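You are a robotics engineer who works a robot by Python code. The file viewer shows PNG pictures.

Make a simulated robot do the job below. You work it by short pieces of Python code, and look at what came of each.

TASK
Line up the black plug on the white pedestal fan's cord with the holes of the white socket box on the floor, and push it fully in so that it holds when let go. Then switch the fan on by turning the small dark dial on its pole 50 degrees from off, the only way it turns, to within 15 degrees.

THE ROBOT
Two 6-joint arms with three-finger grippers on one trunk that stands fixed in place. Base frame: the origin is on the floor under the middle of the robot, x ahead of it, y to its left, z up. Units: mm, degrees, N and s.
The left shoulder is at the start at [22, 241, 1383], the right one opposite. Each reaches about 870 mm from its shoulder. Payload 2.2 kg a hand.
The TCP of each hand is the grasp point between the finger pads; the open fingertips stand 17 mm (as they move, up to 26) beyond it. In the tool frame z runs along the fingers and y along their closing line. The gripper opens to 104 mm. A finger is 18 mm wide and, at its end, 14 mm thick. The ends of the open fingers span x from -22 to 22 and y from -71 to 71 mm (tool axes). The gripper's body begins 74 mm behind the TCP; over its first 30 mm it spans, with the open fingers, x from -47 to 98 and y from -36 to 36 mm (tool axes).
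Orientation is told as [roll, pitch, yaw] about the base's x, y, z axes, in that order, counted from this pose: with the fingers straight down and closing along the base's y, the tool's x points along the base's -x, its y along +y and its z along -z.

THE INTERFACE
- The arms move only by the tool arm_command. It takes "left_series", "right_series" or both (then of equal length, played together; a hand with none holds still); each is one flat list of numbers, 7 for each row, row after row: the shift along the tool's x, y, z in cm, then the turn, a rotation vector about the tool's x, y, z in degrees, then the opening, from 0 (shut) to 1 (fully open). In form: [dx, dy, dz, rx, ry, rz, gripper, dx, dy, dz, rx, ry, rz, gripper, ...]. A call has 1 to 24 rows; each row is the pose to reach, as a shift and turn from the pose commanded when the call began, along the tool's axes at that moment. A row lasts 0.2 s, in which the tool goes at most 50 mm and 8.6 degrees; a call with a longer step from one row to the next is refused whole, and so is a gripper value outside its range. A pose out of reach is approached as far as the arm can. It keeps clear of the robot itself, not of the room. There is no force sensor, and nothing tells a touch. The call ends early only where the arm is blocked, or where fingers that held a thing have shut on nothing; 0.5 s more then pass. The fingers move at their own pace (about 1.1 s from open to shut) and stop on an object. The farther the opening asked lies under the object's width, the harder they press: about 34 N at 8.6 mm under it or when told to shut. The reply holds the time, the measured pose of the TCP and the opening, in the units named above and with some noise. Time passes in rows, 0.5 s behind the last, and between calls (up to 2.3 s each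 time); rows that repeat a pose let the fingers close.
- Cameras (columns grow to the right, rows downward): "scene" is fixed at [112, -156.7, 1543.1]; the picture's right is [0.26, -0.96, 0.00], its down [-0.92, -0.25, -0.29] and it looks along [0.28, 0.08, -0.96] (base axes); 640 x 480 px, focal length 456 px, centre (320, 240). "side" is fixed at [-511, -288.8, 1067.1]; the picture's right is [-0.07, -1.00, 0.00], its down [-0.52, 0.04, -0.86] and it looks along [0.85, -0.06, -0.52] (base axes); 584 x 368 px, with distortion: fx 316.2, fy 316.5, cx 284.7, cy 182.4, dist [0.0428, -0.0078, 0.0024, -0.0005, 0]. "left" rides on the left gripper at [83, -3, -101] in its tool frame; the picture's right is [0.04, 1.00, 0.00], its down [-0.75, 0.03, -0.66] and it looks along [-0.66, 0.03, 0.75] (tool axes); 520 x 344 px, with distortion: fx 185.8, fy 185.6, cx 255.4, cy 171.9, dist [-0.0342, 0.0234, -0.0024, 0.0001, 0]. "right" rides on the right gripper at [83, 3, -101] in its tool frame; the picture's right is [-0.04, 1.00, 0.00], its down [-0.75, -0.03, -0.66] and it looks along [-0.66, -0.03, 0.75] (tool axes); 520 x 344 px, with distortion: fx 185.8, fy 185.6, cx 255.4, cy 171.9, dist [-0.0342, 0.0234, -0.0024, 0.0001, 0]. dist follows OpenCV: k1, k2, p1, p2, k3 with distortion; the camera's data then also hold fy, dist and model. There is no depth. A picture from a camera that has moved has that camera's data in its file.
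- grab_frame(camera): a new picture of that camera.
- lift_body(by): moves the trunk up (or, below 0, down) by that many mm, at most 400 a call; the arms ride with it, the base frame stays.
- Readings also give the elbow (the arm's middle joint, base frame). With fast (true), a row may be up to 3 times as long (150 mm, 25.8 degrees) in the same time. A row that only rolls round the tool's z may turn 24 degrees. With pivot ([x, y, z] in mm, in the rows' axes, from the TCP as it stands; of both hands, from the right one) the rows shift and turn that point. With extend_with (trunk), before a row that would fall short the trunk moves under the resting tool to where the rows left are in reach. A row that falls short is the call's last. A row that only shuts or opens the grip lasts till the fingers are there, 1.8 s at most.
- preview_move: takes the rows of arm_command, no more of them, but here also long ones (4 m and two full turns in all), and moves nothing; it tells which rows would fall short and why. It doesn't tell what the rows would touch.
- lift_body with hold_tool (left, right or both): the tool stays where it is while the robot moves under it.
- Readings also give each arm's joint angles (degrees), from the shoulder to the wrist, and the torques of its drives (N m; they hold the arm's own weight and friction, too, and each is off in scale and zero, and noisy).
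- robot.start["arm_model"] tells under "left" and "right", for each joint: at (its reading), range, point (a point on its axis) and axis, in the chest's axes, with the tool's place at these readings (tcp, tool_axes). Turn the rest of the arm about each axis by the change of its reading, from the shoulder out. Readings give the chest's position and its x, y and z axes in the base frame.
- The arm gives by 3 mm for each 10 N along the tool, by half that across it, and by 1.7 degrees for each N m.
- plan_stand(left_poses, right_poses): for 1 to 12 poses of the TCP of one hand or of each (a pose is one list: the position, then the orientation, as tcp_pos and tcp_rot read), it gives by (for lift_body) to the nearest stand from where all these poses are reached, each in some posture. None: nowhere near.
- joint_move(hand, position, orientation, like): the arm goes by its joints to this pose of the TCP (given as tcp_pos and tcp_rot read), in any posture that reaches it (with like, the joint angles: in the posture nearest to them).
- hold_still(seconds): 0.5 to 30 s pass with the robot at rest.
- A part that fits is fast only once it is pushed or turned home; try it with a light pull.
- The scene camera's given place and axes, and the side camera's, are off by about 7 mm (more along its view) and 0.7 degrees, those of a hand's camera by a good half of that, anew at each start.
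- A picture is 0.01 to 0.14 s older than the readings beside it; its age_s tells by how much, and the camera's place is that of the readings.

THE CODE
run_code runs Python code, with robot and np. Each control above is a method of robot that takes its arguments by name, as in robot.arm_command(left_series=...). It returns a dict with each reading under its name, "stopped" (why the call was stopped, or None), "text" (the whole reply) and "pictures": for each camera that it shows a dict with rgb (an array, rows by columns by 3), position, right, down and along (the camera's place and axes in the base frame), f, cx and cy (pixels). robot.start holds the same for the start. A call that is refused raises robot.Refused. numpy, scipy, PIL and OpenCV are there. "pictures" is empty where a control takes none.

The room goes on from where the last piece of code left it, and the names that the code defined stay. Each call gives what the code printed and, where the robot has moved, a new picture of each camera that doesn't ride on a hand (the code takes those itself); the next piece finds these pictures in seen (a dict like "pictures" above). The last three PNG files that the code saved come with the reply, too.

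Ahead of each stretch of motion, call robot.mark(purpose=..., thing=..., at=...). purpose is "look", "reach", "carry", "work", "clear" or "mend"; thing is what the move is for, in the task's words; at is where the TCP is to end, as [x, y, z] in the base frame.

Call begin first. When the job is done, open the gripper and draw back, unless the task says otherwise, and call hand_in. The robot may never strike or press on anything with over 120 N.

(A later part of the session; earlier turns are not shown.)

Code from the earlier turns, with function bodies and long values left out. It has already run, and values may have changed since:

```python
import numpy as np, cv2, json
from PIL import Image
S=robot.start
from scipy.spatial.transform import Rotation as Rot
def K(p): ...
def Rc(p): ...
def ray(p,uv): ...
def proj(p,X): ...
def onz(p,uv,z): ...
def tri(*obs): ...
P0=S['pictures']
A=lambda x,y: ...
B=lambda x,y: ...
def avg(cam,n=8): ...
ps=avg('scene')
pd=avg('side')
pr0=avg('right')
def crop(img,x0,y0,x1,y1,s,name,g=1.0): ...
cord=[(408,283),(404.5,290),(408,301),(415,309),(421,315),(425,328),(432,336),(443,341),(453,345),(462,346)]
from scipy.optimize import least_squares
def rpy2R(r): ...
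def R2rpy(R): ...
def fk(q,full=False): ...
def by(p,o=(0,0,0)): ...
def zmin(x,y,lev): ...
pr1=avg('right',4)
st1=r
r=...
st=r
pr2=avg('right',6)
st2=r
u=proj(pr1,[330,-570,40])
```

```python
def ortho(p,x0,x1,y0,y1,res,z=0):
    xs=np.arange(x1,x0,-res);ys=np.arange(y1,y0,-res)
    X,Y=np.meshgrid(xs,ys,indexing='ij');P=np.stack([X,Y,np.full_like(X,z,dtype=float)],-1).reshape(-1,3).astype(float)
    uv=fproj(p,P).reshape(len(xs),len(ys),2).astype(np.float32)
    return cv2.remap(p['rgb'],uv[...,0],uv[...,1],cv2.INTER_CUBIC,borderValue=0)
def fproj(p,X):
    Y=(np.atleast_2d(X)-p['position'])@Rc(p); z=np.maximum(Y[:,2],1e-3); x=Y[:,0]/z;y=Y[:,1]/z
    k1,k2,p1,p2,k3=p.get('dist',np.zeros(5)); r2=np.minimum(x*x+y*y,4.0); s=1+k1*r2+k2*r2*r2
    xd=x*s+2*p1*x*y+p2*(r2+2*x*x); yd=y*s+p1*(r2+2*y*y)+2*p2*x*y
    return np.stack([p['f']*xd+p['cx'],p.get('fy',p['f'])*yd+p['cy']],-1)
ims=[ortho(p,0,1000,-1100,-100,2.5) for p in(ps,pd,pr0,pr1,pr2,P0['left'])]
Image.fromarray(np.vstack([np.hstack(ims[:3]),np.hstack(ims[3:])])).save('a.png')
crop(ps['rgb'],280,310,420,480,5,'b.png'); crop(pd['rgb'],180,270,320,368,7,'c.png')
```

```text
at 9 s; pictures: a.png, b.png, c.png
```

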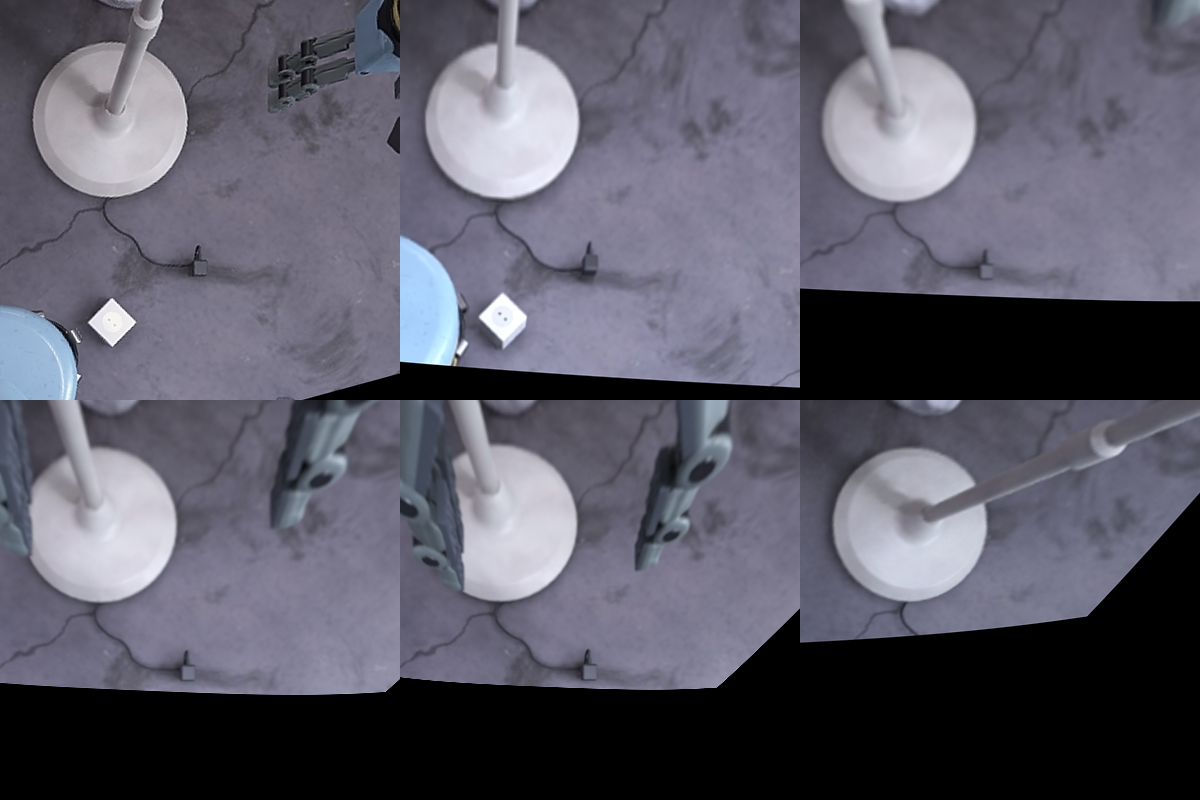

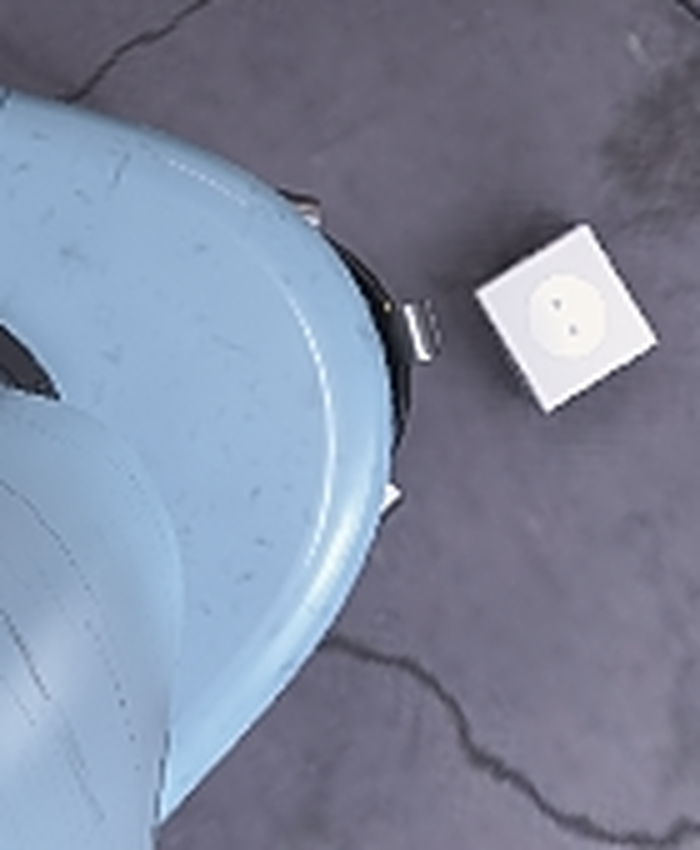

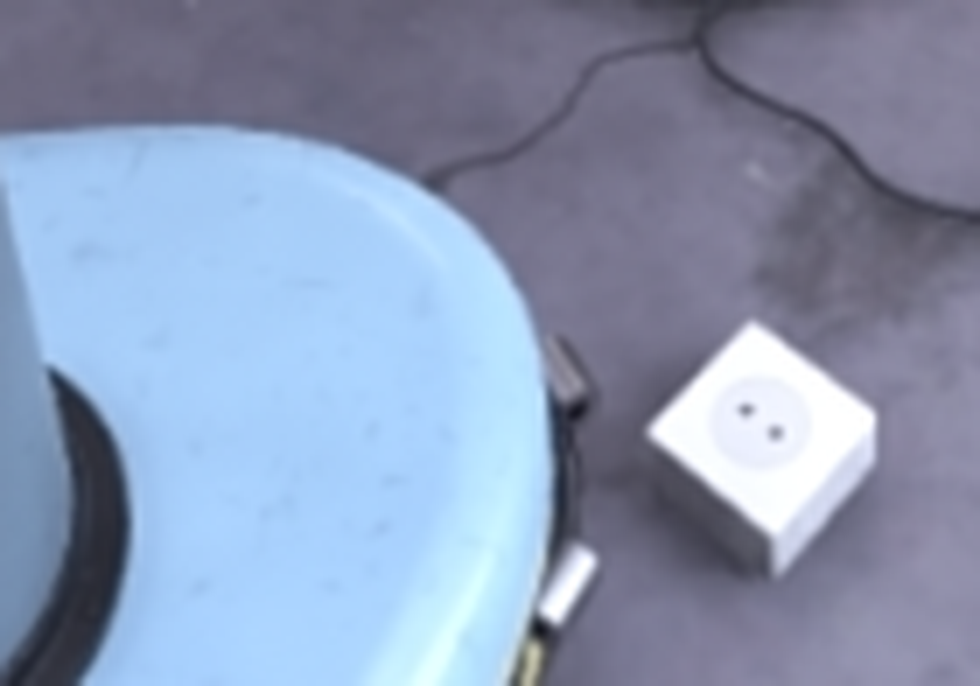

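```python
X0,X1,Y0,Y1,RES=-100,1400,-1300,600,2.0
def bp(im,s1=2.0,s2=12):
    g=np.log(cv2.cvtColor(im,cv2.COLOR_RGB2GRAY).astype(np.float32)+5); return cv2.GaussianBlur(g,(0,0),s1)-cv2.GaussianBlur(g,(0,0),s2)
def floormask(im):
    f=cv2.GaussianBlur(im,(0,0),1).astype(float); r,g,b=f[...,0],f[...,1],f[...,2]
    return ((r>g-1)&(b>g+1)&(b<g+32)&(g<165)&(g>25)).astype(np.float32)
oref=ortho(ps,X0,X1,Y0,Y1,RES); bref=bp(oref,2.2); mref=floormask(oref)
def px2w(i,j): return np.array([X1-i*RES,Y1-j*RES,0.])
H=22
ev=cv2.cornerMinEigenVal(bref,2*H-6,3); ok=cv2.blur(mref,(2*H+21,2*H+21))>.985
for cx_,cy_,rr in[(700,-380,275),(345,-590,110),(190,-375,130),(400,-450,80),(340,-510,70)]:
    I,J=np.indices(ok.shape); ok&=np.hypot(X1-I*RES-cx_,Y1-J*RES-cy_)>rr
e=ev*ok; feats=[]
for k in range(220):
    i,j=np.unravel_index(np.argmax(e),e.shape)
    if e[i,j]<=0: break
    if 45<i<e.shape[0]-45 and 45<j<e.shape[1]-45: feats.append((i,j))
    e[max(0,i-25):i+25,max(0,j-25):j+25]=0
def match(p,W=20,thr=.8):
    o=ortho(p,X0,X1,Y0,Y1,RES); b=bp(o,1.8); m=cv2.blur(floormask(o),(2*H+21,2*H+21)); out={}
    for k,(i,j) in enumerate(feats):
        if m[i,j]<.97: continue
        c=cv2.matchTemplate(b[i-H-W:i+H+W+1,j-H-W:j+H+W+1],bref[i-H:i+H+1,j-H:j+H+1],cv2.TM_CCOEFF_NORMED)
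        a,bb=np.unravel_index(np.argmax(c),c.shape)
        if c[a,bb]<thr or min(a,bb)<1 or max(a,bb)>2*W-1: continue
        g=np.array([c[a+1,bb]-c[a-1,bb],c[a,bb+1]-c[a,bb-1]])/2; xy=(c[a+1,bb+1]+c[a-1,bb-1]-c[a+1,bb-1]-c[a-1,bb+1])/4
        Hs=np.array([[c[a+1,bb]+c[a-1,bb]-2*c[a,bb],xy],[xy,c[a,bb+1]+c[a,bb-1]-2*c[a,bb]]]); d=np.clip(-np.linalg.solve(Hs,g),-1,1)
        out[k]=fproj(p,px2w(i+a-W+d[0],j+bb-W+d[1]))[0]
    return out
views=[('scene',ps,{k:fproj(ps,px2w(*f))[0] for k,f in enumerate(feats)})]
for n,p in[('side',pd),('right',pr0),('right',pr1),('right',pr2),('left',P0['left'])]:
    views.append((n,p,match(p))); print(n,len(views[-1][2]))
def corr(p,d):
    q=dict(p);R=Rc(p);q['position']=p['position']+R@d[:3];R=R@Rot.from_rotvec(np.radians(d[3:6])).as_matrix()
    q['right'],q['down'],q['along']=R.T; return q
CN=['scene','side','right','left']; SIG=np.array([[4,4,8,.4,.4,.4]]*2+[[2.3,2.3,4,.23,.23,.23]]*2)
def onzv(p,uv,z=0):
    n=cv2.undistortPointsIter(np.array(uv,float).reshape(-1,1,2),K(p),np.array(p.get('dist',np.zeros(5)),float),None,None,(3,40,1e-9))[:,0]
    v=np.c_[n,np.ones(len(n))]@Rc(p).T; return p['position']+v*((z-p['position'][2])/v[:,2])[:,None]
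def BA(views):
    def res(x):
        D=x.reshape(4,6); r=[(D/SIG).ravel()]
        W=onzv(corr(ps,D[0]),[views[0][2][k] for k in range(len(feats))])
        for n,p,m in views[1:]:
            if not m: continue
            ks=list(m); r.append(((fproj(corr(p,D[CN.index(n)]),W[ks])-np.array([m[k] for k in ks]))/.4).ravel())
        return np.concatenate(r)
    s=least_squares(res,np.zeros(24),loss='soft_l1'); s=least_squares(res,s.x,loss='cauchy',f_scale=2)
    print(s.x.reshape(4,6),np.median(np.abs(s.fun[24:]))*.4); print(np.sqrt(np.diag(np.linalg.inv(s.jac.T@s.jac))).reshape(4,6))
    return dict(zip(CN,s.x.reshape(4,6)))
try: DD=BA(views)
except Exception as ex: print(ex, cv2.__version__)
```

```text
side 86
right 80
right 59
right 36
left 52
[[-1.   -1.64 12.64 -0.47 -0.44  0.55]
 [ 0.45 -4.81 -1.86 -0.27  0.21  0.01]
 [-3.28  1.98 -9.04  0.28 -0.56  0.07]
 [ 2.57 -1.34 -2.39  0.47  0.16 -0.07]] 0.10746081724147416
[[2.58 2.74 1.82 0.09 0.1  0.15]
 [2.83 2.25 2.77 0.07 0.14 0.09]
 [2.47 2.16 1.92 0.03 0.11 0.12]
 [2.6  2.43 2.28 0.16 0.13 0.13]]
at 9 s; pictures: none, as the robot has not moved
```

```python
cs,cd=corr(ps,DD['scene']),corr(pd,DD['side']); c0,c1,c2=[corr(p,DD['right']) for p in(pr0,pr1,pr2)]
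for n,a,b in [('c far',(258,383),(260,405)),('c left',(105,481),(139,535)),('c near',(207,648),(285,648)),('c right',(361,547),(402,516)),('h1',(220,495),(252,509)),('h2',(242,532),(287,535))]:
    print(n,*tri((cs,A(*a)),(cd,B(*b))))
Z=lambda x0,y0,s:(lambda x,y:(x0+x/s-.5,y0+y/s-.5))
a_,b_,c_,d_=Z(448,325,20),Z(322,278,22),Z(170,5,12),Z(190,5,16)
for n,a,b,c,d in [('+x+y',(315,372),(298,310),(468,440),(530,475)),('+x-y',(520,420),(462,308),(255,440),(330,470)),('-x-y',(475,635),(500,480),(195,155),(290,198)),('-x+y',(275,585),(320,485),(418,140),(497,185)),('relief end',(420,275),(350,262),(395,570),(455,595)),('loop',(420,165),(320,175),(440,705),(492,730))]:
    print(n,*tri((cs,a_(*a)),(cd,b_(*b)),(c2,c_(*c)),(c1,d_(*d))))
print('box foot',onz(cd,B(288,700),0))
e_,f_=Z(280,310,5),Z(180,270,7)
print('wheel',tri((cs,e_(416,332)),(cd,f_(570,585))),tri((cs,e_(300,205)),(cd,f_(565,375))))
print('dial',tri((cs,(440+385/8-.5,100+350/8-.5)),(cd,(255+350/14-.5,80+405/14-.5)),(c0,(304,190.5))))
print('motor back',tri((cs,(520,108)),(cd,(279,66)),(c0,(312,240))))
for z in(100,150,200,250):
    print(z,[onz(cs,e_(*c),z)[:2] for c in[(5,90),(200,150),(300,215),(370,320),(392,450),(370,540)]],'\n   ',[onz(cd,f_(*c),z)[:2] for c in[(150,125),(330,145),(440,195),(530,320),(555,460),(530,600)]])
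```

```text
c far [ 238.47 -357.61   39.31] [0.2, 0.2]
c left [ 178.91 -299.7    39.18] [0.3, 0.3]
c near [ 120.97 -358.78   43.07] [0.2, 0.2]
c right [ 180.61 -416.75   36.84] [0.5, 0.5]
h1 [ 186.12 -350.41   41.06] [0.5, 0.5]
h2 [ 173.2  -364.13   40.1 ] [0.2, 0.2]
+x+y [ 327.68 -556.18   41.31] [1.3, 1.1, 1.3, 0.3]
+x-y [ 326.67 -587.61   41.32] [1.0, 0.6, 0.8, 1.3]
-x-y [ 293.66 -587.72   36.39] [0.7, 1.3, 1.6, 0.9]
-x+y [ 293.43 -555.5    37.91] [1.0, 1.5, 1.5, 0.7]
relief end [ 345.28 -571.99   32.65] [1.8, 0.6, 1.1, 2.2]
loop [ 363.33 -569.04   34.51] [1.0, 0.7, 1.2, 1.7]
box foot [ 124.49 -360.63    0.  ]
wheel (array([ 146.69, -266.42,  -27.02]), [8.2, 8.2]) (array([ 205.91, -219.56,   45.93]), [39.6, 39.6])
dial (array([ 644.64, -360.9 ,  690.51]), [0.9, 0.9, 1.2])
motor back (array([ 633.76, -367.14,  838.64]), [1.6, 9.7, 8.5])
100 [array([220.35,  14.81]), array([ 216.05, -111.56]), array([ 194.09, -180.56]), array([ 145.26, -236.37]), array([  76.68, -266.46]), array([  24.81, -265.65])] 
    [array([339.42, -37.73]), array([ 317.79, -135.94]), array([ 280.69, -196.13]), array([ 202.83, -243.59]), array([ 128.3 , -255.59]), array([  63.93, -244.28])]
150 [array([216.73,   8.9 ]), array([ 212.58, -113.06]), array([ 191.4 , -179.65]), array([ 144.27, -233.5 ]), array([  78.08, -262.54]), array([  28.02, -261.76])] 
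    [array([295.73, -50.67]), array([ 275.21, -143.83]), array([ 240.02, -200.92]), array([ 166.16, -245.94]), array([  95.46, -257.32]), array([  34.41, -246.59])]
200 [array([213.11,   3.  ]), array([ 209.12, -114.55]), array([ 188.7 , -178.73]), array([ 143.28, -230.64]), array([  79.48, -258.62]), array([  31.24, -257.87])] 
    [array([252.03, -63.61]), array([ 232.63, -151.72]), array([ 199.35, -205.71]), array([ 129.49, -248.29]), array([  62.63, -259.06]), array([   4.88, -248.91])]
250 [array([209.5 ,  -2.91]), array([ 205.65, -116.05]), array([ 186.  , -177.81]), array([ 142.28, -227.77]), array([  80.89, -254.71]), array([  34.45, -253.98])] 
    [array([208.34, -76.55]), array([ 190.05, -159.61]), array([ 158.67, -210.51]), array([  92.82, -250.65]), array([  29.79, -260.79]), array([ -24.64, -251.23])]
at 9 s; pictures: none, as the robot has not moved
```

```python
from scipy.spatial.transform import Slerp
def pose(s): return np.array(s['right_tcp_pos'],float),rpy2R(s['right_tcp_rot'])
def rows(wps,base=None):
    p0,Rb=base if base is not None else pose(st); out=[]
    for p,R,g in wps:
        out+=list(Rb.T@(np.array(p,float)-p0)/10)+list(np.degrees(Rot.from_matrix(Rb.T@R).as_rotvec()))+[g]
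    return [float(v) for v in out]
def ik(p,R,q0,s=None):
    s=s or st; Cp=np.array(s['chest position']);CR=np.array(s['chest axes']).T
    idx=[0,1,3,4,5,6]
    def f(x):
        q=np.zeros(7);q[idx]=x;a,b=fk(q);return np.r_[CR@a+Cp-p,200*Rot.from_matrix(R.T@CR@b).as_rotvec()]
    r=least_squares(f,np.array(q0,float)[idx]);q=np.zeros(7);q[idx]=r.x;return q,round(float(np.linalg.norm(r.fun)),1)
def Rw(rx=0,ry=0,yaw=0): return Rot.from_rotvec(np.radians([rx,ry,0])).as_matrix()@rpy2R([0,0,yaw])
qn=st['right_joint angles']; print(ik(*pose(st),qn))
for yaw in(0,179):
  for rx in(0,-5,-10):
    print(yaw,rx,ik(np.array([309,-571,48]),Rw(rx,-7,yaw),qn))
for yaw in(-43,47,137,-133): print(yaw,ik(np.array([180,-357,68]),Rw(0,0,yaw),qn))
for rx in(0,-4,-8,-12,-16):
    print(rx,robot.preview_move(right_series=rows([([300,-560,140],Rw(rx,-7,0),.6),([309,-571,48],Rw(rx,-7,0),.6)]))['text'])
for yaw in(-43,47,137,-133):
    print(yaw,robot.preview_move(right_series=rows([([250,-450,140],Rw(0,0,yaw/2),.3),([180,-357,140],Rw(0,0,yaw),.3),([180,-357,62],Rw(0,0,yaw),.3)]))['text'])
```

```text
(array([ -1.96,  67.09,   0.  , 113.33,  57.42, -70.76,  22.74]), 0.0)
0 0 (array([ 23.77,  31.99,   0.  ,  34.23,  59.67, -36.98, -46.71]), 0.0)
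0 -5 (array([ 20.51,  31.03,   0.  ,  40.57,  48.46, -34.33, -34.98]), 0.0)
0 -10 (array([ 18.52,  29.78,   0.  ,  44.71,  36.18, -32.58, -23.57]), 0.0)
179 0 (array([  23.77,   31.99,    0.  ,   34.24,   59.66,  -36.98, -225.7 ]), 0.0)
179 -5 (array([  20.51,   31.03,    0.  ,   40.57,   48.45,  -34.34, -213.97]), 0.0)
179 -10 (array([  18.52,   29.78,    0.  ,   44.71,   36.17,  -32.59, -202.56]), 0.0)
-43 (array([ -8.58,  16.43,   0.  ,  83.59,  18.01, -47.09,  40.54]), 0.0)
47 (array([ -8.58,  16.43,   0.  ,  83.58,  18.01, -47.09, -49.46]), 0.0)
137 (array([  -8.58,   16.43,    0.  ,   83.59,   18.01,  -47.1 , -139.46]), 0.0)
-133 (array([ -8.58,  16.42,   0.  ,  83.59,  18.  , -47.1 , 130.55]), 0.0)
0 every row is in reach
-4 every row is in reach
-8 every row is in reach
-12 every row is in reach
-16 every row is in reach
-43 every row is in reach
47 every row is in reach
137 every row is in reach
-133 every row is in reach
at 9 s; pictures: scene, side
```

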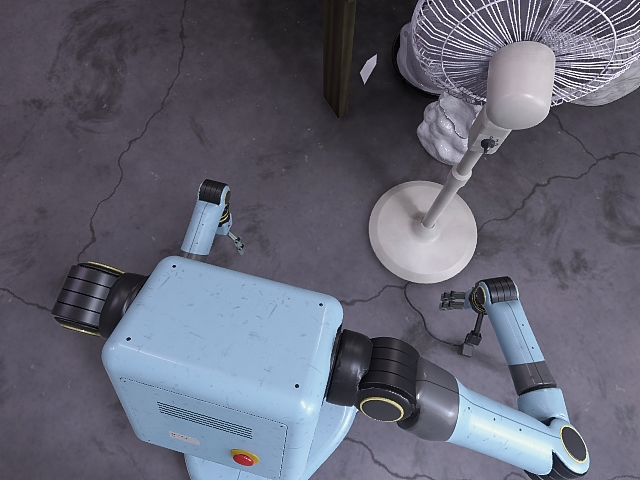

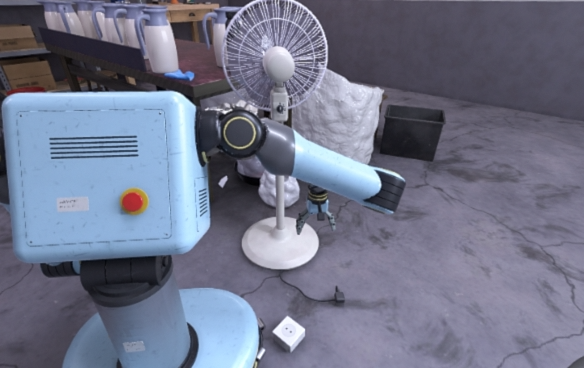

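```python
for pp in([150,-330,62],[120,-300,62],[100,-250,62]):
    print(pp,robot.preview_move(right_series=rows([([250,-450,140],Rw(0,0,-20),.3),([180,-357,62],Rw(0,0,-43),.3),(pp,Rw(0,0,-43),.3)]))['text'])
from scipy.interpolate import PchipInterpolator, CubicSpline
cmd=pose(st); gcur=1.0
def path(wps,v=40,w=7,nmin=2):
    P=[cmd[0]]+[np.array(a[0],float) for a in wps];Rs=[cmd[1]]+[a[1] for a in wps];G=[gcur]+[a[2] for a in wps]
    d=[max(np.linalg.norm(P[i+1]-P[i])/v,np.degrees(Rot.from_matrix(Rs[i].T@Rs[i+1]).magnitude())/w,1e-3) for i in range(len(wps))]
    T=np.r_[0,np.cumsum(d)]; n=max(nmin,int(np.ceil(T[-1]+1)))
    wts=np.ones(n)
    if n>2: wts[0]=wts[-1]=.5
    ts=np.minimum(np.cumsum(wts)/wts.sum()*T[-1],T[-1])
    f=PchipInterpolator(T,np.array(P));sl=Slerp(T,Rot.from_matrix(np.array(Rs)))
    return [(f(t),sl(t).as_matrix(),float(np.interp(t,T,G))) for t in ts]
def show(r): print({k:r[k] for k in('time','stopped','right_tcp_pos','right_tcp_rot','right_grip_width','right_joint angles','right_joint torques','chest position')})
def run(L,**kw):
    global st,cmd,gcur
    r=robot.arm_command(right_series=rows(L,cmd),**kw); st=r; gcur=L[-1][2]
    cmd=(np.array(L[-1][0],float),L[-1][1]) if r['stopped'] is None else pose(r)
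    show(r); extra=[l for l in r['text'].split('\n') if not l.startswith(('time','left_','right_','trunk','chest'))]
    if extra: print(extra)
    return r
def move(wps,**kw): return run(path(wps,**kw))
robot.mark(purpose='reach',thing='black plug',at=[300,-490,95])
move([([300,-490,95],Rw(-10,-7,-15),.62)])
pr3=avg('right'); st3=st
Image.fromarray(pr3['rgb']).resize((1040,688),Image.BICUBIC).save('a.png')
def cropat(p,X,h,s,name,g=1.):
    u=fproj(p,np.array(X,float))[0].round().astype(int); crop(p['rgb'],u[0]-h,u[1]-h,u[0]+h,u[1]+h,s,name,g); print(name,'origin',u-h,'scale',s); return Z(u[0]-h,u[1]-h,s)
z3=cropat(corr(pr3,DD['right']),[320,-572,22],40,11,'b.png',.6)
```

```text
[150, -330, 62] right hand would fall short: row 3 (row 3: the arm would meet the robot's body; short by 19.0 mm and 0.0 degrees; no clear posture reaches the last pose from here; it does with the tool turned by [10.0, 11.0, 0.0] degrees about the base axes; with extend_with the robot looks for a place from which the rows are in reach)
[120, -300, 62] right hand would fall short: row 3 (row 3: the arm would meet the robot's body; short by 61.0 mm and 0.0 degrees; no clear posture reaches the last pose from here; it does with the tool turned by [20.0, 22.0, 0.0] degrees about the base axes; with extend_with the robot looks for a place from which the rows are in reach)
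[100, -250, 62] right hand would fall short: row 3 (row 3: the arm would meet the robot's body; short by 113.0 mm and 0.0 degrees; no clear posture reaches the last pose from here; with extend_with the robot looks for a place from which the rows are in reach)
{'time': 11.4, 'stopped': None, 'right_tcp_pos': [300.8, -490.5, 94.7], 'right_tcp_rot': [-8.0, -9.2, -14.2], 'right_grip_width': 64.9, 'right_joint angles': [3.2, 28.5, 0.0, 76.3, 20.1, -45.6, 15.0], 'right_joint torques': [1.03, 10.0, -0.56, 4.84, -0.1, 0.06, -0.02], 'chest position': [123.7, -0.4, 807.9]}
["right joints allow a turn about the tool's z of: [150.0, -180.0]"]
b.png origin [171 100] scale 11
at 11 s; pictures: scene, side, a.png, b.png
```

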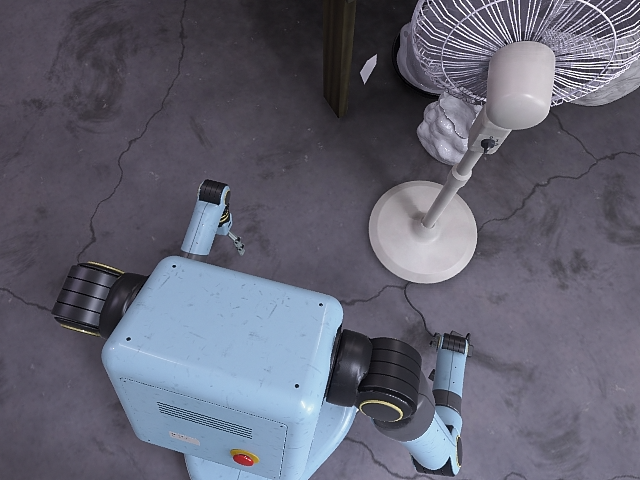

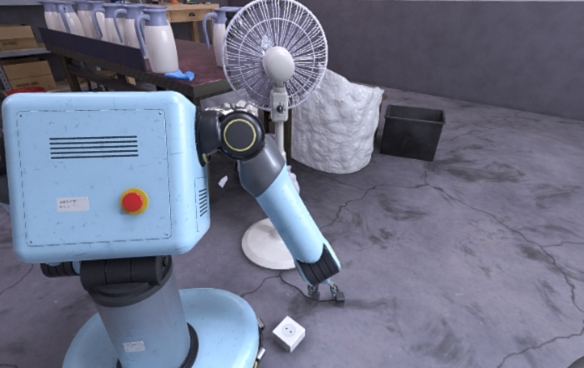

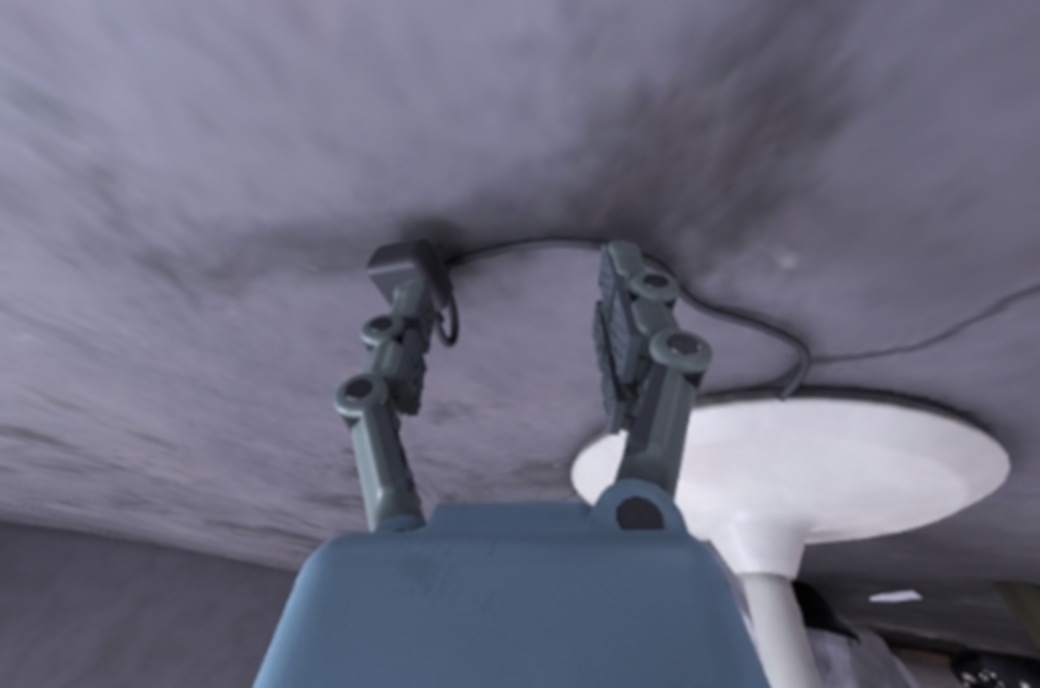

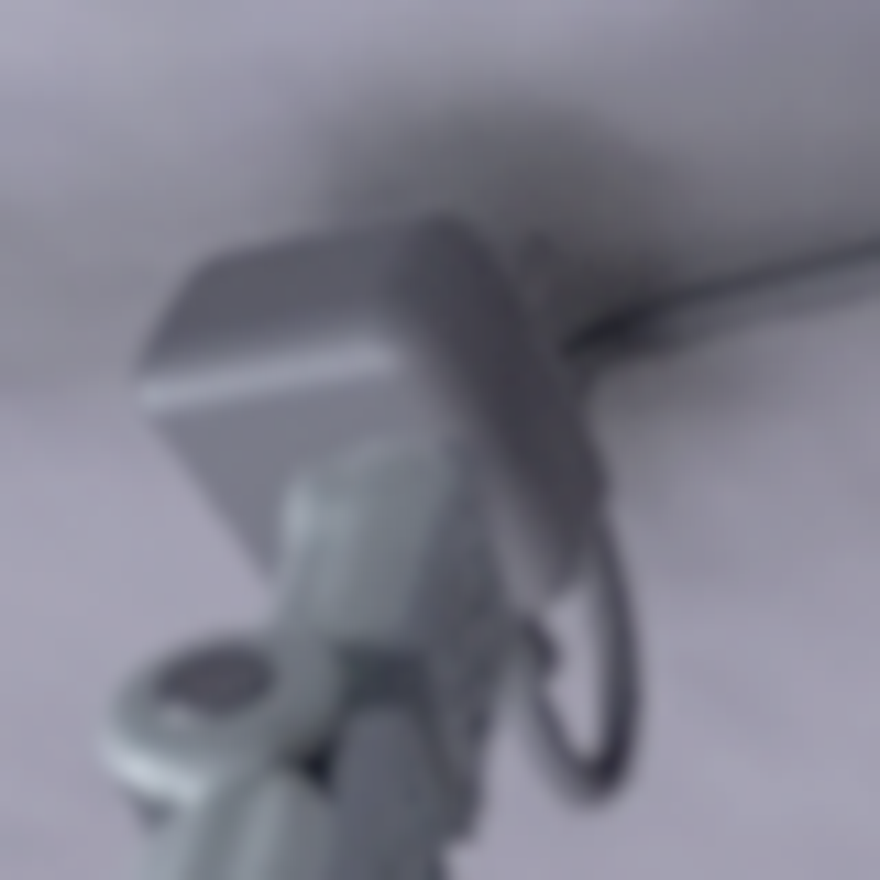

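```python
pr3=avg('right',40)
views.append(('right',pr3,match(pr3))); print(len(views[-1][2])); DD=BA(views)
from PIL import ImageDraw
def enh(p,X,h,s,name,lo=1,hi=99,lines=(),pts=(),side=True,ch=None):
    u=fproj(p,np.array(X,float))[0].round().astype(int); x0,y0=u-h
    c=np.array(Image.fromarray(p['rgb']).crop((x0,y0,x0+2*h,y0+2*h))).astype(np.float32)
    a,b=np.percentile(c,[lo,hi]); c=cv2.resize(c,None,fx=s,fy=s,interpolation=cv2.INTER_LANCZOS4)
    im=Image.fromarray(np.clip((c-a)/(b-a)*255,0,255).astype(np.uint8)); raw=np.array(im); d=ImageDraw.Draw(im)
    T=lambda P:(fproj(p,np.array(P,float))-[x0,y0]+.5)*s
    for L in lines: d.line([tuple(t) for t in T(L)],fill=(255,0,0))
    for P in pts:
        t=T(P)[0]; d.ellipse([t[0]-3,t[1]-3,t[0]+3,t[1]+3],outline=(0,255,0))
    (Image.fromarray(np.hstack([raw,np.array(im)])) if side and (len(lines) or len(pts)) else im).save(name); print(name,'origin',x0,y0,'scale',s); return Z(x0,y0,s)
def plugmodel(c,R,L=35,W=33,Hh=21,pin=19):
    T=lambda P:np.array(P,float)@R.T+c
    sq=lambda z:[[L/2,W/2,z],[L/2,-W/2,z],[-L/2,-W/2,z],[-L/2,W/2,z],[L/2,W/2,z]]
    ls=[T(sq(0)),T(sq(-Hh))]+[T([a,b]) for a,b in zip(sq(0)[:4],sq(-Hh))]
    ls+=[T([[0,y,-Hh],[0,y,-Hh-pin]]) for y in(9.5,-9.5)]; return ls
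cs,cd=corr(ps,DD['scene']),corr(pd,DD['side']); c0,c1,c2,c3=[corr(p,DD['right']) for p in(pr0,pr1,pr2,pr3)]
print('-x-y',tri((cs,a_(475,635)),(cd,b_(500,480)),(c2,c_(195,155)),(c3,z3(135,400))))
print('-x+y',tri((cs,a_(275,585)),(cd,b_(320,485)),(c2,c_(425,140)),(c3,z3(405,345))))
print('+x+y',tri((cs,a_(315,372)),(cd,b_(298,310)),(c2,c_(468,440)),(c3,z3(545,610))))
print('pin foot',onz(c3,z3(538,240),1))
M=plugmodel(np.array([310,-572,40]),Rot.from_euler('y',-7,degrees=True).as_matrix())
z3b=enh(c3,[312,-572,22],28,12,'a.png',0,75,lines=M)
z2b=enh(c2,[312,-572,22],24,14,'b.png',0,99,lines=M)
```

```text
4
[[ 0.19 -1.43 12.99 -0.46 -0.41  0.55]
 [ 1.56 -5.08 -1.22 -0.26  0.24  0.  ]
 [-5.1   2.24 -8.68  0.27 -0.57  0.08]
 [ 1.21 -1.42 -1.71  0.45  0.13 -0.09]] 0.10515479129706762
[[2.3  2.53 1.71 0.08 0.09 0.14]
 [2.74 2.09 2.16 0.07 0.13 0.09]
 [1.95 1.2  1.33 0.03 0.1  0.11]
 [1.94 2.45 2.02 0.14 0.13 0.12]]
-x-y (array([ 294.35, -589.22,   38.85]), [0.8, 2.3, 1.1, 1.7])
-x+y (array([ 293.96, -556.74,   40.21]), [1.2, 1.9, 1.3, 1.5])
+x+y (array([ 327.84, -558.09,   42.69]), [1.4, 0.8, 1.6, 1.0])
pin foot [ 310.26 -563.29    1.  ]
a.png origin 181 106 scale 12
b.png origin 177 5 scale 14
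at 11 s; pictures: a.png, b.png
```

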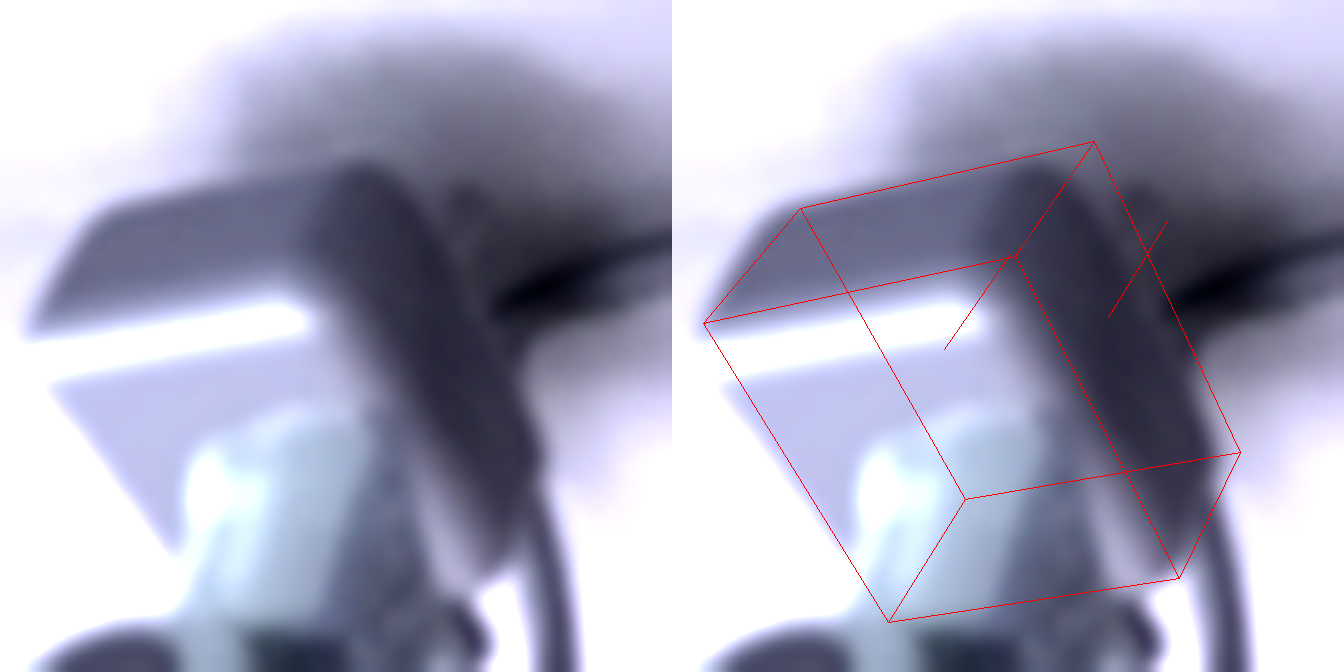

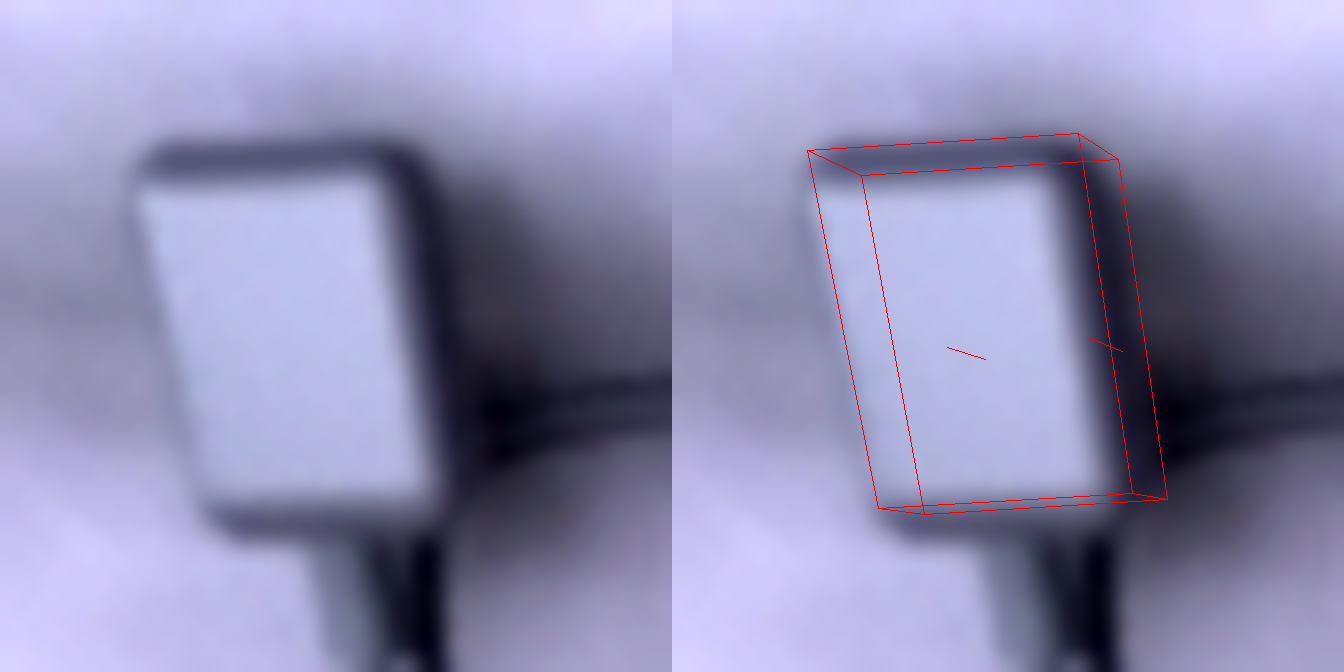

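```python
robot.mark(purpose='reach',thing='black plug',at=[311,-573,47])
move([([308,-560,88],Rw(-2,-2,-3),.58),([310,-573,76],Rw(0,-1,-1),.56)],v=30,w=5)
pr4=avg('right',30); st4=st
c4=corr(pr4,DD['right'])
Image.fromarray(pr4['rgb']).resize((1040,688),Image.BICUBIC).save('a.png')
M=plugmodel(np.array([311,-573,41]),Rot.from_euler('z',-1,degrees=True).as_matrix(),36,33,22)
z4=enh(c4,[312,-572,30],42,8,'b.png',0,99,lines=M)
```

```text
{'time': 12.9, 'stopped': None, 'right_tcp_pos': [306.6, -573.5, 73.0], 'right_tcp_rot': [0.1, -1.1, -1.2], 'right_grip_width': 58.7, 'right_joint angles': [19.9, 34.4, 0.0, 45.4, 50.1, -46.6, -32.0], 'right_joint torques': [3.61, 14.46, -0.45, 3.18, -0.02, 0.07, 0.02], 'chest position': [123.7, -0.4, 807.9]}
["right joints allow a turn about the tool's z of: [200.0, -140.0]"]
b.png origin 223 96 scale 8
at 13 s; pictures: scene, side, a.png, b.png
```

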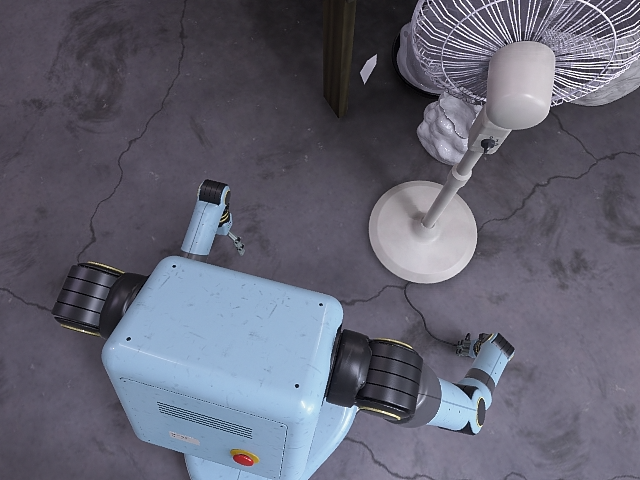

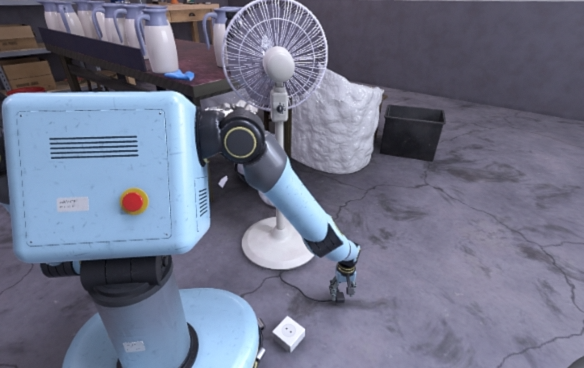

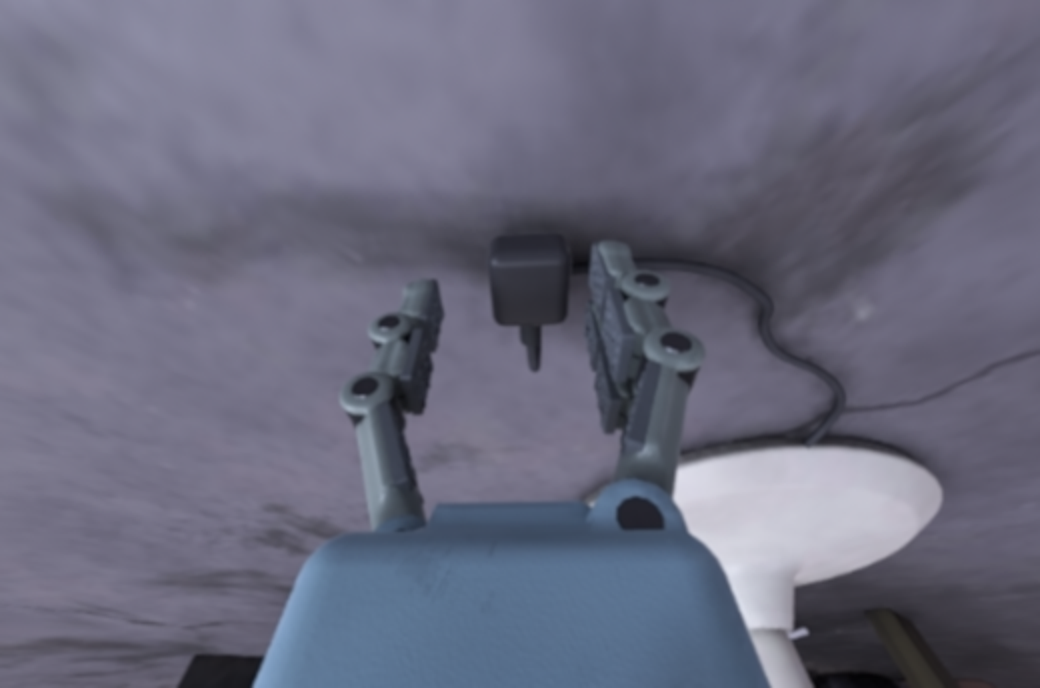

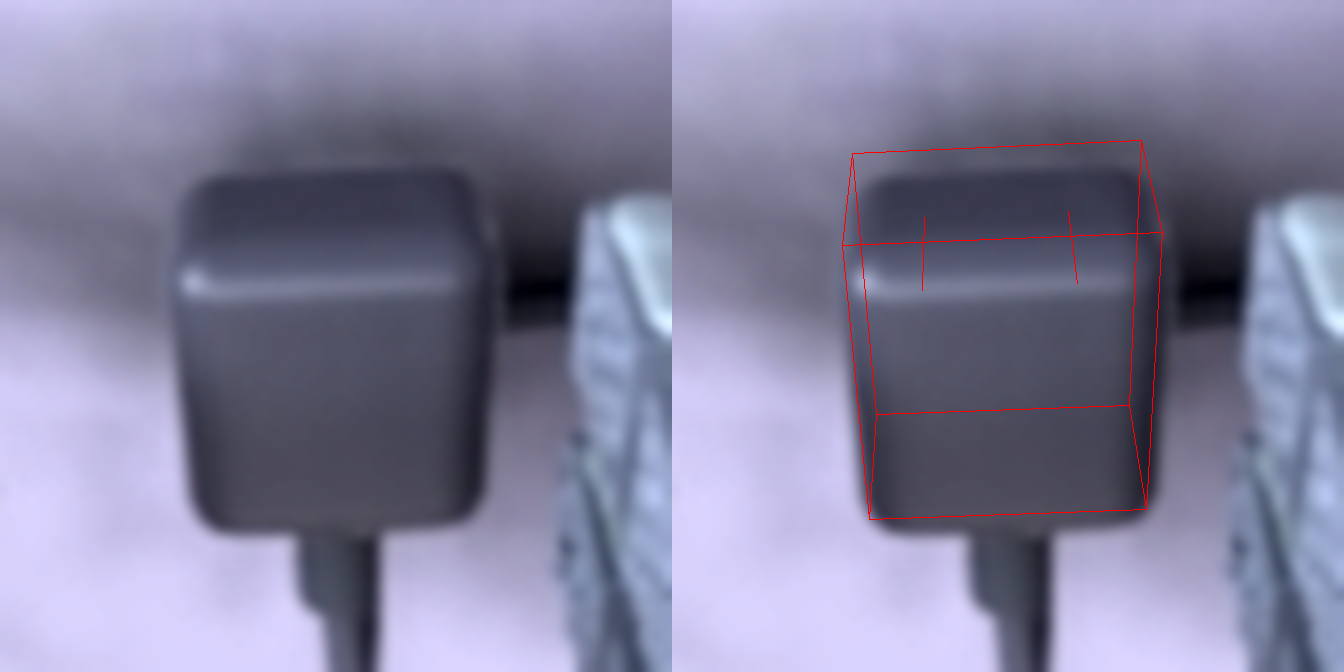

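```python
# nominal hand-eye from readings
def he(p,s):
    t,R=pose(s); return R.T@(p['position']-t),R.T@Rc(p)
for p,s in[(P0['right'],S),(pr1,st1),(pr2,st2),(pr3,st3),(pr4,st4)]: a,b=he(p,s); print(a,np.round(b.T.ravel(),4).tolist())
pr4b=avg('right',30); print(pr4['position'],pr4b['position'],np.abs(pr4['rgb'].astype(int)-pr4b['rgb']).mean())
print([robot.grab_frame(camera='right')['pictures']['right']['position'] for _ in range(4)])
ims=[ortho(corr(p,DD['right']),150,600,-850,-250,1.0) for p in(pr2,pr3,pr4b)]+[ortho(cs,150,600,-850,-250,1.0)]
ims=[np.clip(128+bp(i,1.5,14)*1200,0,255).astype(np.uint8) for i in ims]
Image.fromarray(np.vstack([np.hstack(ims[:2]),np.hstack(ims[2:])])).save('a.png')
```

```text
[  82.6    1.7 -101.1] [-0.0392, 0.9992, -0.0, -0.7534, -0.0295, -0.6569, -0.6564, -0.0257, 0.754]
[  83.13    2.38 -100.07] [-0.0391, 0.9992, -0.001, -0.7523, -0.0301, -0.6582, -0.6577, -0.0249, 0.7529]
[  82.03    3.2  -100.24] [-0.04, 0.9992, -0.0008, -0.7549, -0.0307, -0.6552, -0.6547, -0.0256, 0.7555]
[ 83.47   1.5  -99.9 ] [-0.0421, 0.9991, -0.0002, -0.754, -0.0319, -0.6561, -0.6556, -0.0274, 0.7546]
[  80.95    3.04 -101.27] [-0.0377, 0.9993, 0.0025, -0.7545, -0.0268, -0.6557, -0.6552, -0.0267, 0.755]
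[ 223.8 -568.9  172.7] [ 223.8 -568.9  172.7] 2.8666853011329754
[array([ 223.8, -568.9,  172.7]), array([ 223.8, -568.9,  172.7]), array([ 223.8, -568.9,  172.7]), array([ 223.8, -568.9,  172.7])]
at 13 s; pictures: a.png
```

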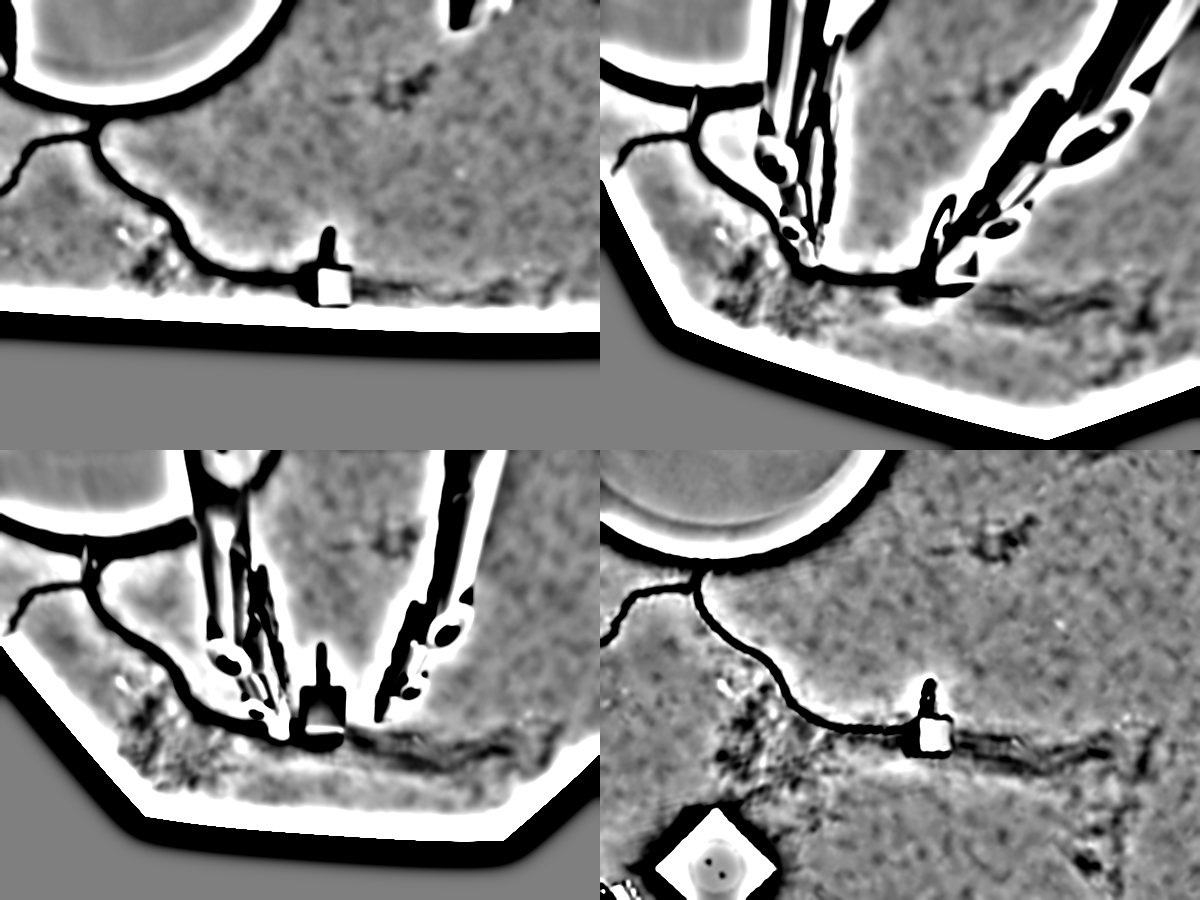

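```python
FX0,FX1,FY0,FY1,FR=-100,800,-1000,0,1.5
def bpm(p,mask,s1=2.0,s2=10):
    q=dict(p); o=ortho(q,FX0,FX1,FY0,FY1,FR); q['rgb']=np.repeat((mask*255).astype(np.uint8)[...,None],3,2)
    m=(ortho(q,FX0,FX1,FY0,FY1,FR)[...,0]>250).astype(np.float32)
    g=np.log(o.astype(np.float32).mean(2)+5); G=lambda s:cv2.GaussianBlur(g*m,(0,0),s)/(cv2.GaussianBlur(m,(0,0),s)+1e-6)
    return (G(s1)-G(s2))*m,m
def polymask(shape,polys=(),lines=(),circ=()):
    m=np.ones(shape[:2],np.uint8)
    for P in polys: cv2.fillPoly(m,[np.array(P,np.int32)],0)
    for L,t in lines: cv2.polylines(m,[np.array(L,np.int32)],False,0,t)
    for c,r in circ: cv2.circle(m,c,r,0,-1)
    m[:3]=0;m[-3:]=0;m[:,:3]=0;m[:,-3:]=0; return m
ms=polymask(ps['rgb'].shape,[[(0,240),(150,240),(200,310),(300,325),(375,355),(360,430),(320,480),(0,480)],[(528,205),(640,175),(640,320),(610,310),(600,255),(528,260)]],[(cord,7)],[((423,232),60),((466,346),15),((392,374),28)])
fb,fm=bpm(cs,ms,1.6); cs_ref=dict(cs)
def handmask(extra=()):
    return polymask((344,520),[[(120,344),(150,262),(175,255),(162,195),(195,133),(226,133),(228,165),(216,245),(300,240),(286,165),(292,115),(322,115),(360,170),(348,250),(400,344)]]+list(extra))
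def fmatch(p,mask,d,Hh=13,W=6,thr=.75):
    q=corr(p,d); b,m=bpm(q,mask); out=[]
    for i in range(Hh+W,b.shape[0]-Hh-W,12):
        for j in range(Hh+W,b.shape[1]-Hh-W,12):
            sl=np.s_[i-Hh:i+Hh+1,j-Hh:j+Hh+1]
            if fm[sl].min()<1 or m[sl].min()<1: continue
            c=cv2.matchTemplate(b[i-Hh-W:i+Hh+W+1,j-Hh-W:j+Hh+W+1],fb[sl],cv2.TM_CCOEFF_NORMED)
            a,bb=np.unravel_index(np.argmax(c),c.shape)
            if c[a,bb]<thr or min(a,bb)<1 or max(a,bb)>2*W-1: continue
            g=np.array([c[a+1,bb]-c[a-1,bb],c[a,bb+1]-c[a,bb-1]])/2; xy=(c[a+1,bb+1]+c[a-1,bb-1]-c[a+1,bb-1]-c[a-1,bb+1])/4
            Hs=np.array([[c[a+1,bb]+c[a-1,bb]-2*c[a,bb],xy],[xy,c[a,bb+1]+c[a,bb-1]-2*c[a,bb]]])
            if np.linalg.eigvalsh(-Hs)[0]<.012: continue
            dd=np.clip(-np.linalg.solve(Hs,g),-1,1); w=lambda i,j:np.array([FX1-i*FR,FY1-j*FR,0.])
            out.append(np.r_[fproj(cs_ref,w(i,j))[0],fproj(q,w(i+a-W+dd[0],j+bb-W+dd[1]))[0]])
    return np.array(out)
fv=[(pr3,fmatch(pr3,handmask([[(175,105),(240,105),(240,180),(175,180)],[(280,195),(520,190),(520,344),(280,344)]]),DD['right'])),
    (pr4,fmatch(pr4,handmask([[(236,104),(300,104),(300,190),(240,190)],[(290,212),(480,212),(480,344),(290,344)]]),DD['right']))]
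print([len(m) for _,m in fv])
def BA2(fv,extra=None,ne=0,x0e=()):
    base=views[:6]; nv=len(fv)
    def res(x):
        D=x[:24].reshape(4,6); E=x[24:24+6*nv].reshape(nv,6); r=[(D/SIG).ravel(),(E/[.3,.3,.3,.05,.05,.05]).ravel()]
        sc_=corr(ps,D[0]); W=onzv(sc_,[base[0][2][k] for k in range(len(feats))])
        for n,p,m in base[1:]:
            ks=list(m); r.append(((fproj(corr(p,D[CN.index(n)]),W[ks])-np.array([m[k] for k in ks]))/.35).ravel())
        for (p,m),e in zip(fv,E): r.append(((fproj(corr(p,D[2]+e),onzv(sc_,m[:,:2]))-m[:,2:])/.8).ravel())
        if extra: r.append(extra(D,E,x[24+6*nv:]))
        return np.concatenate(r)
    x0=np.r_[np.concatenate([DD[n] for n in CN]),np.zeros(6*nv),x0e]
    s=least_squares(res,x0,loss='soft_l1',f_scale=1.5)
    sd_=np.sqrt(np.diag(np.linalg.inv(s.jac.T@s.jac)))
    print(s.x[:24+6*nv].reshape(-1,6),np.median(np.abs(s.fun[24:])),'sd right',sd_[12:18]); print(s.x[24+6*nv:],sd_[24+6*nv:])
    return dict(zip(CN,s.x[:24].reshape(4,6))),s.x[24:24+6*nv].reshape(nv,6),s
DD,EE,_=BA2(fv)
c2=corr(pr2,DD['right']);c3=corr(pr3,DD['right']+EE[0]);c4=corr(pr4,DD['right']+EE[1])
sil=[(c4,[z4(*t) for t in[(178,260),(176,320),(181,400),(188,480),(240,534),(285,533),(420,527),(455,522),(487,460),(491,400),(494,345),(250,175),(330,171),(410,168)]]),
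     (c3,[z3b(*t) for t in[(140,195),(220,180),(300,166),(60,258),(40,298),(70,412),(110,470),(160,535),(410,200),(448,262),(520,385),(538,430),(520,545)]]),
     (c2,[z2b(*t) for t in[(200,140),(280,137),(360,135),(140,230),(160,330),(185,450),(260,540),(300,538),(433,220),(452,340),(466,480)]])]
def raybox(o,v,c,R,h):
    o=R.T@(o-c);v=R.T@v;t=-o@v+np.linspace(-40,40,801);P=o+t[:,None]*v;q=np.abs(P)-h
    return (np.linalg.norm(np.maximum(q,0),axis=1)+np.minimum(q.max(1),0)).min()
def resb(x):
    c=x[:3];R=Rot.from_rotvec(np.radians(x[3:6])).as_matrix();r=x[9];h=x[6:9]/2-r;out=[]
    for p,U in sil:
        s=np.linalg.norm(p['position']-c)/186*.4
        out+=[(raybox(*ray(p,u),c,R,h)-r)/s for u in U]
    return np.r_[out,x[3]/.5,x[4]/5,(r-4)/1.]
s=least_squares(resb,[312,-573,30,0,0,0,35,34,22,4],diff_step=None); print(s.x,np.sqrt(np.diag(np.linalg.inv(s.jac.T@s.jac))),s.fun); PB=s.x
print('pin foot',onz(c3,z3b(465,205),2))
```

```text
[295, 235]
[[-3.75 -3.43 15.95 -0.5  -0.38  0.36]
 [ 0.56 -4.93  1.48 -0.26  0.1  -0.11]
 [-1.75  2.09 -7.15  0.22 -0.46 -0.07]
 [ 3.9  -2.29 -0.38  0.49  0.24 -0.26]
 [-0.1  -0.05  0.18 -0.06  0.01 -0.06]
 [-0.01 -1.04 -0.14  0.02 -0.02  0.08]] 0.26599750823146806 sd right [1.24 1.   1.04 0.02 0.09 0.1 ]
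[] []
[ 312.65 -569.25   31.06   -0.28    1.26   -1.36   39.12   34.53   21.87
    4.84] [0.22 0.14 0.3  0.48 1.55 0.67 0.52 0.32 0.83 0.68] [-1.56 -0.22  0.52  0.71  0.13  0.26 -0.31 -0.73  1.12  0.94  0.6  -0.25
  0.03  0.04  0.87  0.65  0.26  0.61  0.19 -0.44  0.05 -0.2  -0.79 -0.09
  0.78 -0.41  0.2  -1.14 -1.03 -1.02  0.32  0.47  0.5   1.04  0.93 -1.77
 -1.64 -2.23 -0.56  0.25  0.84]
pin foot [ 313.22 -560.31    2.  ]
at 13 s; pictures: none, as the robot has not moved
```

```python
hs=[he(p,s) for p,s in[(P0['right'],S),(pr1,st1),(pr2,st2),(pr3,st3),(pr4,st4)]]
HT=np.array([82.8,2.7,-100.8]); HR=np.array([[-0.0396,0.9992,0.0],[-0.7538,-0.0299,-0.6564],[-0.6559,-0.026,0.7544]]).T
U_,_,V_=np.linalg.svd(HR);HR=U_@V_
def tcp_of(p):
    R=Rc(p)@HR.T; return p['position']-R@HT,R
def intool(p):
    q=dict(p);q['position']=HT.copy();q['right'],q['down'],q['along']=HR.T; return corr(q,DD['right'])
for p in(pr2,pr3,pr4): t,R=tcp_of(p);print(t,R2rpy(R))
def fingers(w,zt):
    h=w/2; return [np.array([[x0,y,-20],[x0,y,zt],[x1,y,zt],[x1,y,-20]]) for x0,x1,y in[(9,-9,-h),(22,4,h),(-4,-22,h)]]
zf=enh(intool(pr4),[0,0,10],66,8,'a.png',0,99,lines=fingers(58.5,24),side=False)
zg=enh(intool(pr2),[0,0,10],110,5,'b.png',0,99,lines=fingers(104,17),side=False)
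```

```text
[ 382.21 -467.14  335.91] [ 0.05 -0.01 -0.02]
[ 299.87 -491.81   93.86] [ -7.96  -9.2  -14.34]
[ 308.35 -573.29   73.43] [-0.05 -1.04 -1.09]
a.png origin 194 91 scale 8
b.png origin 150 47 scale 5
at 13 s; pictures: a.png, b.png
```

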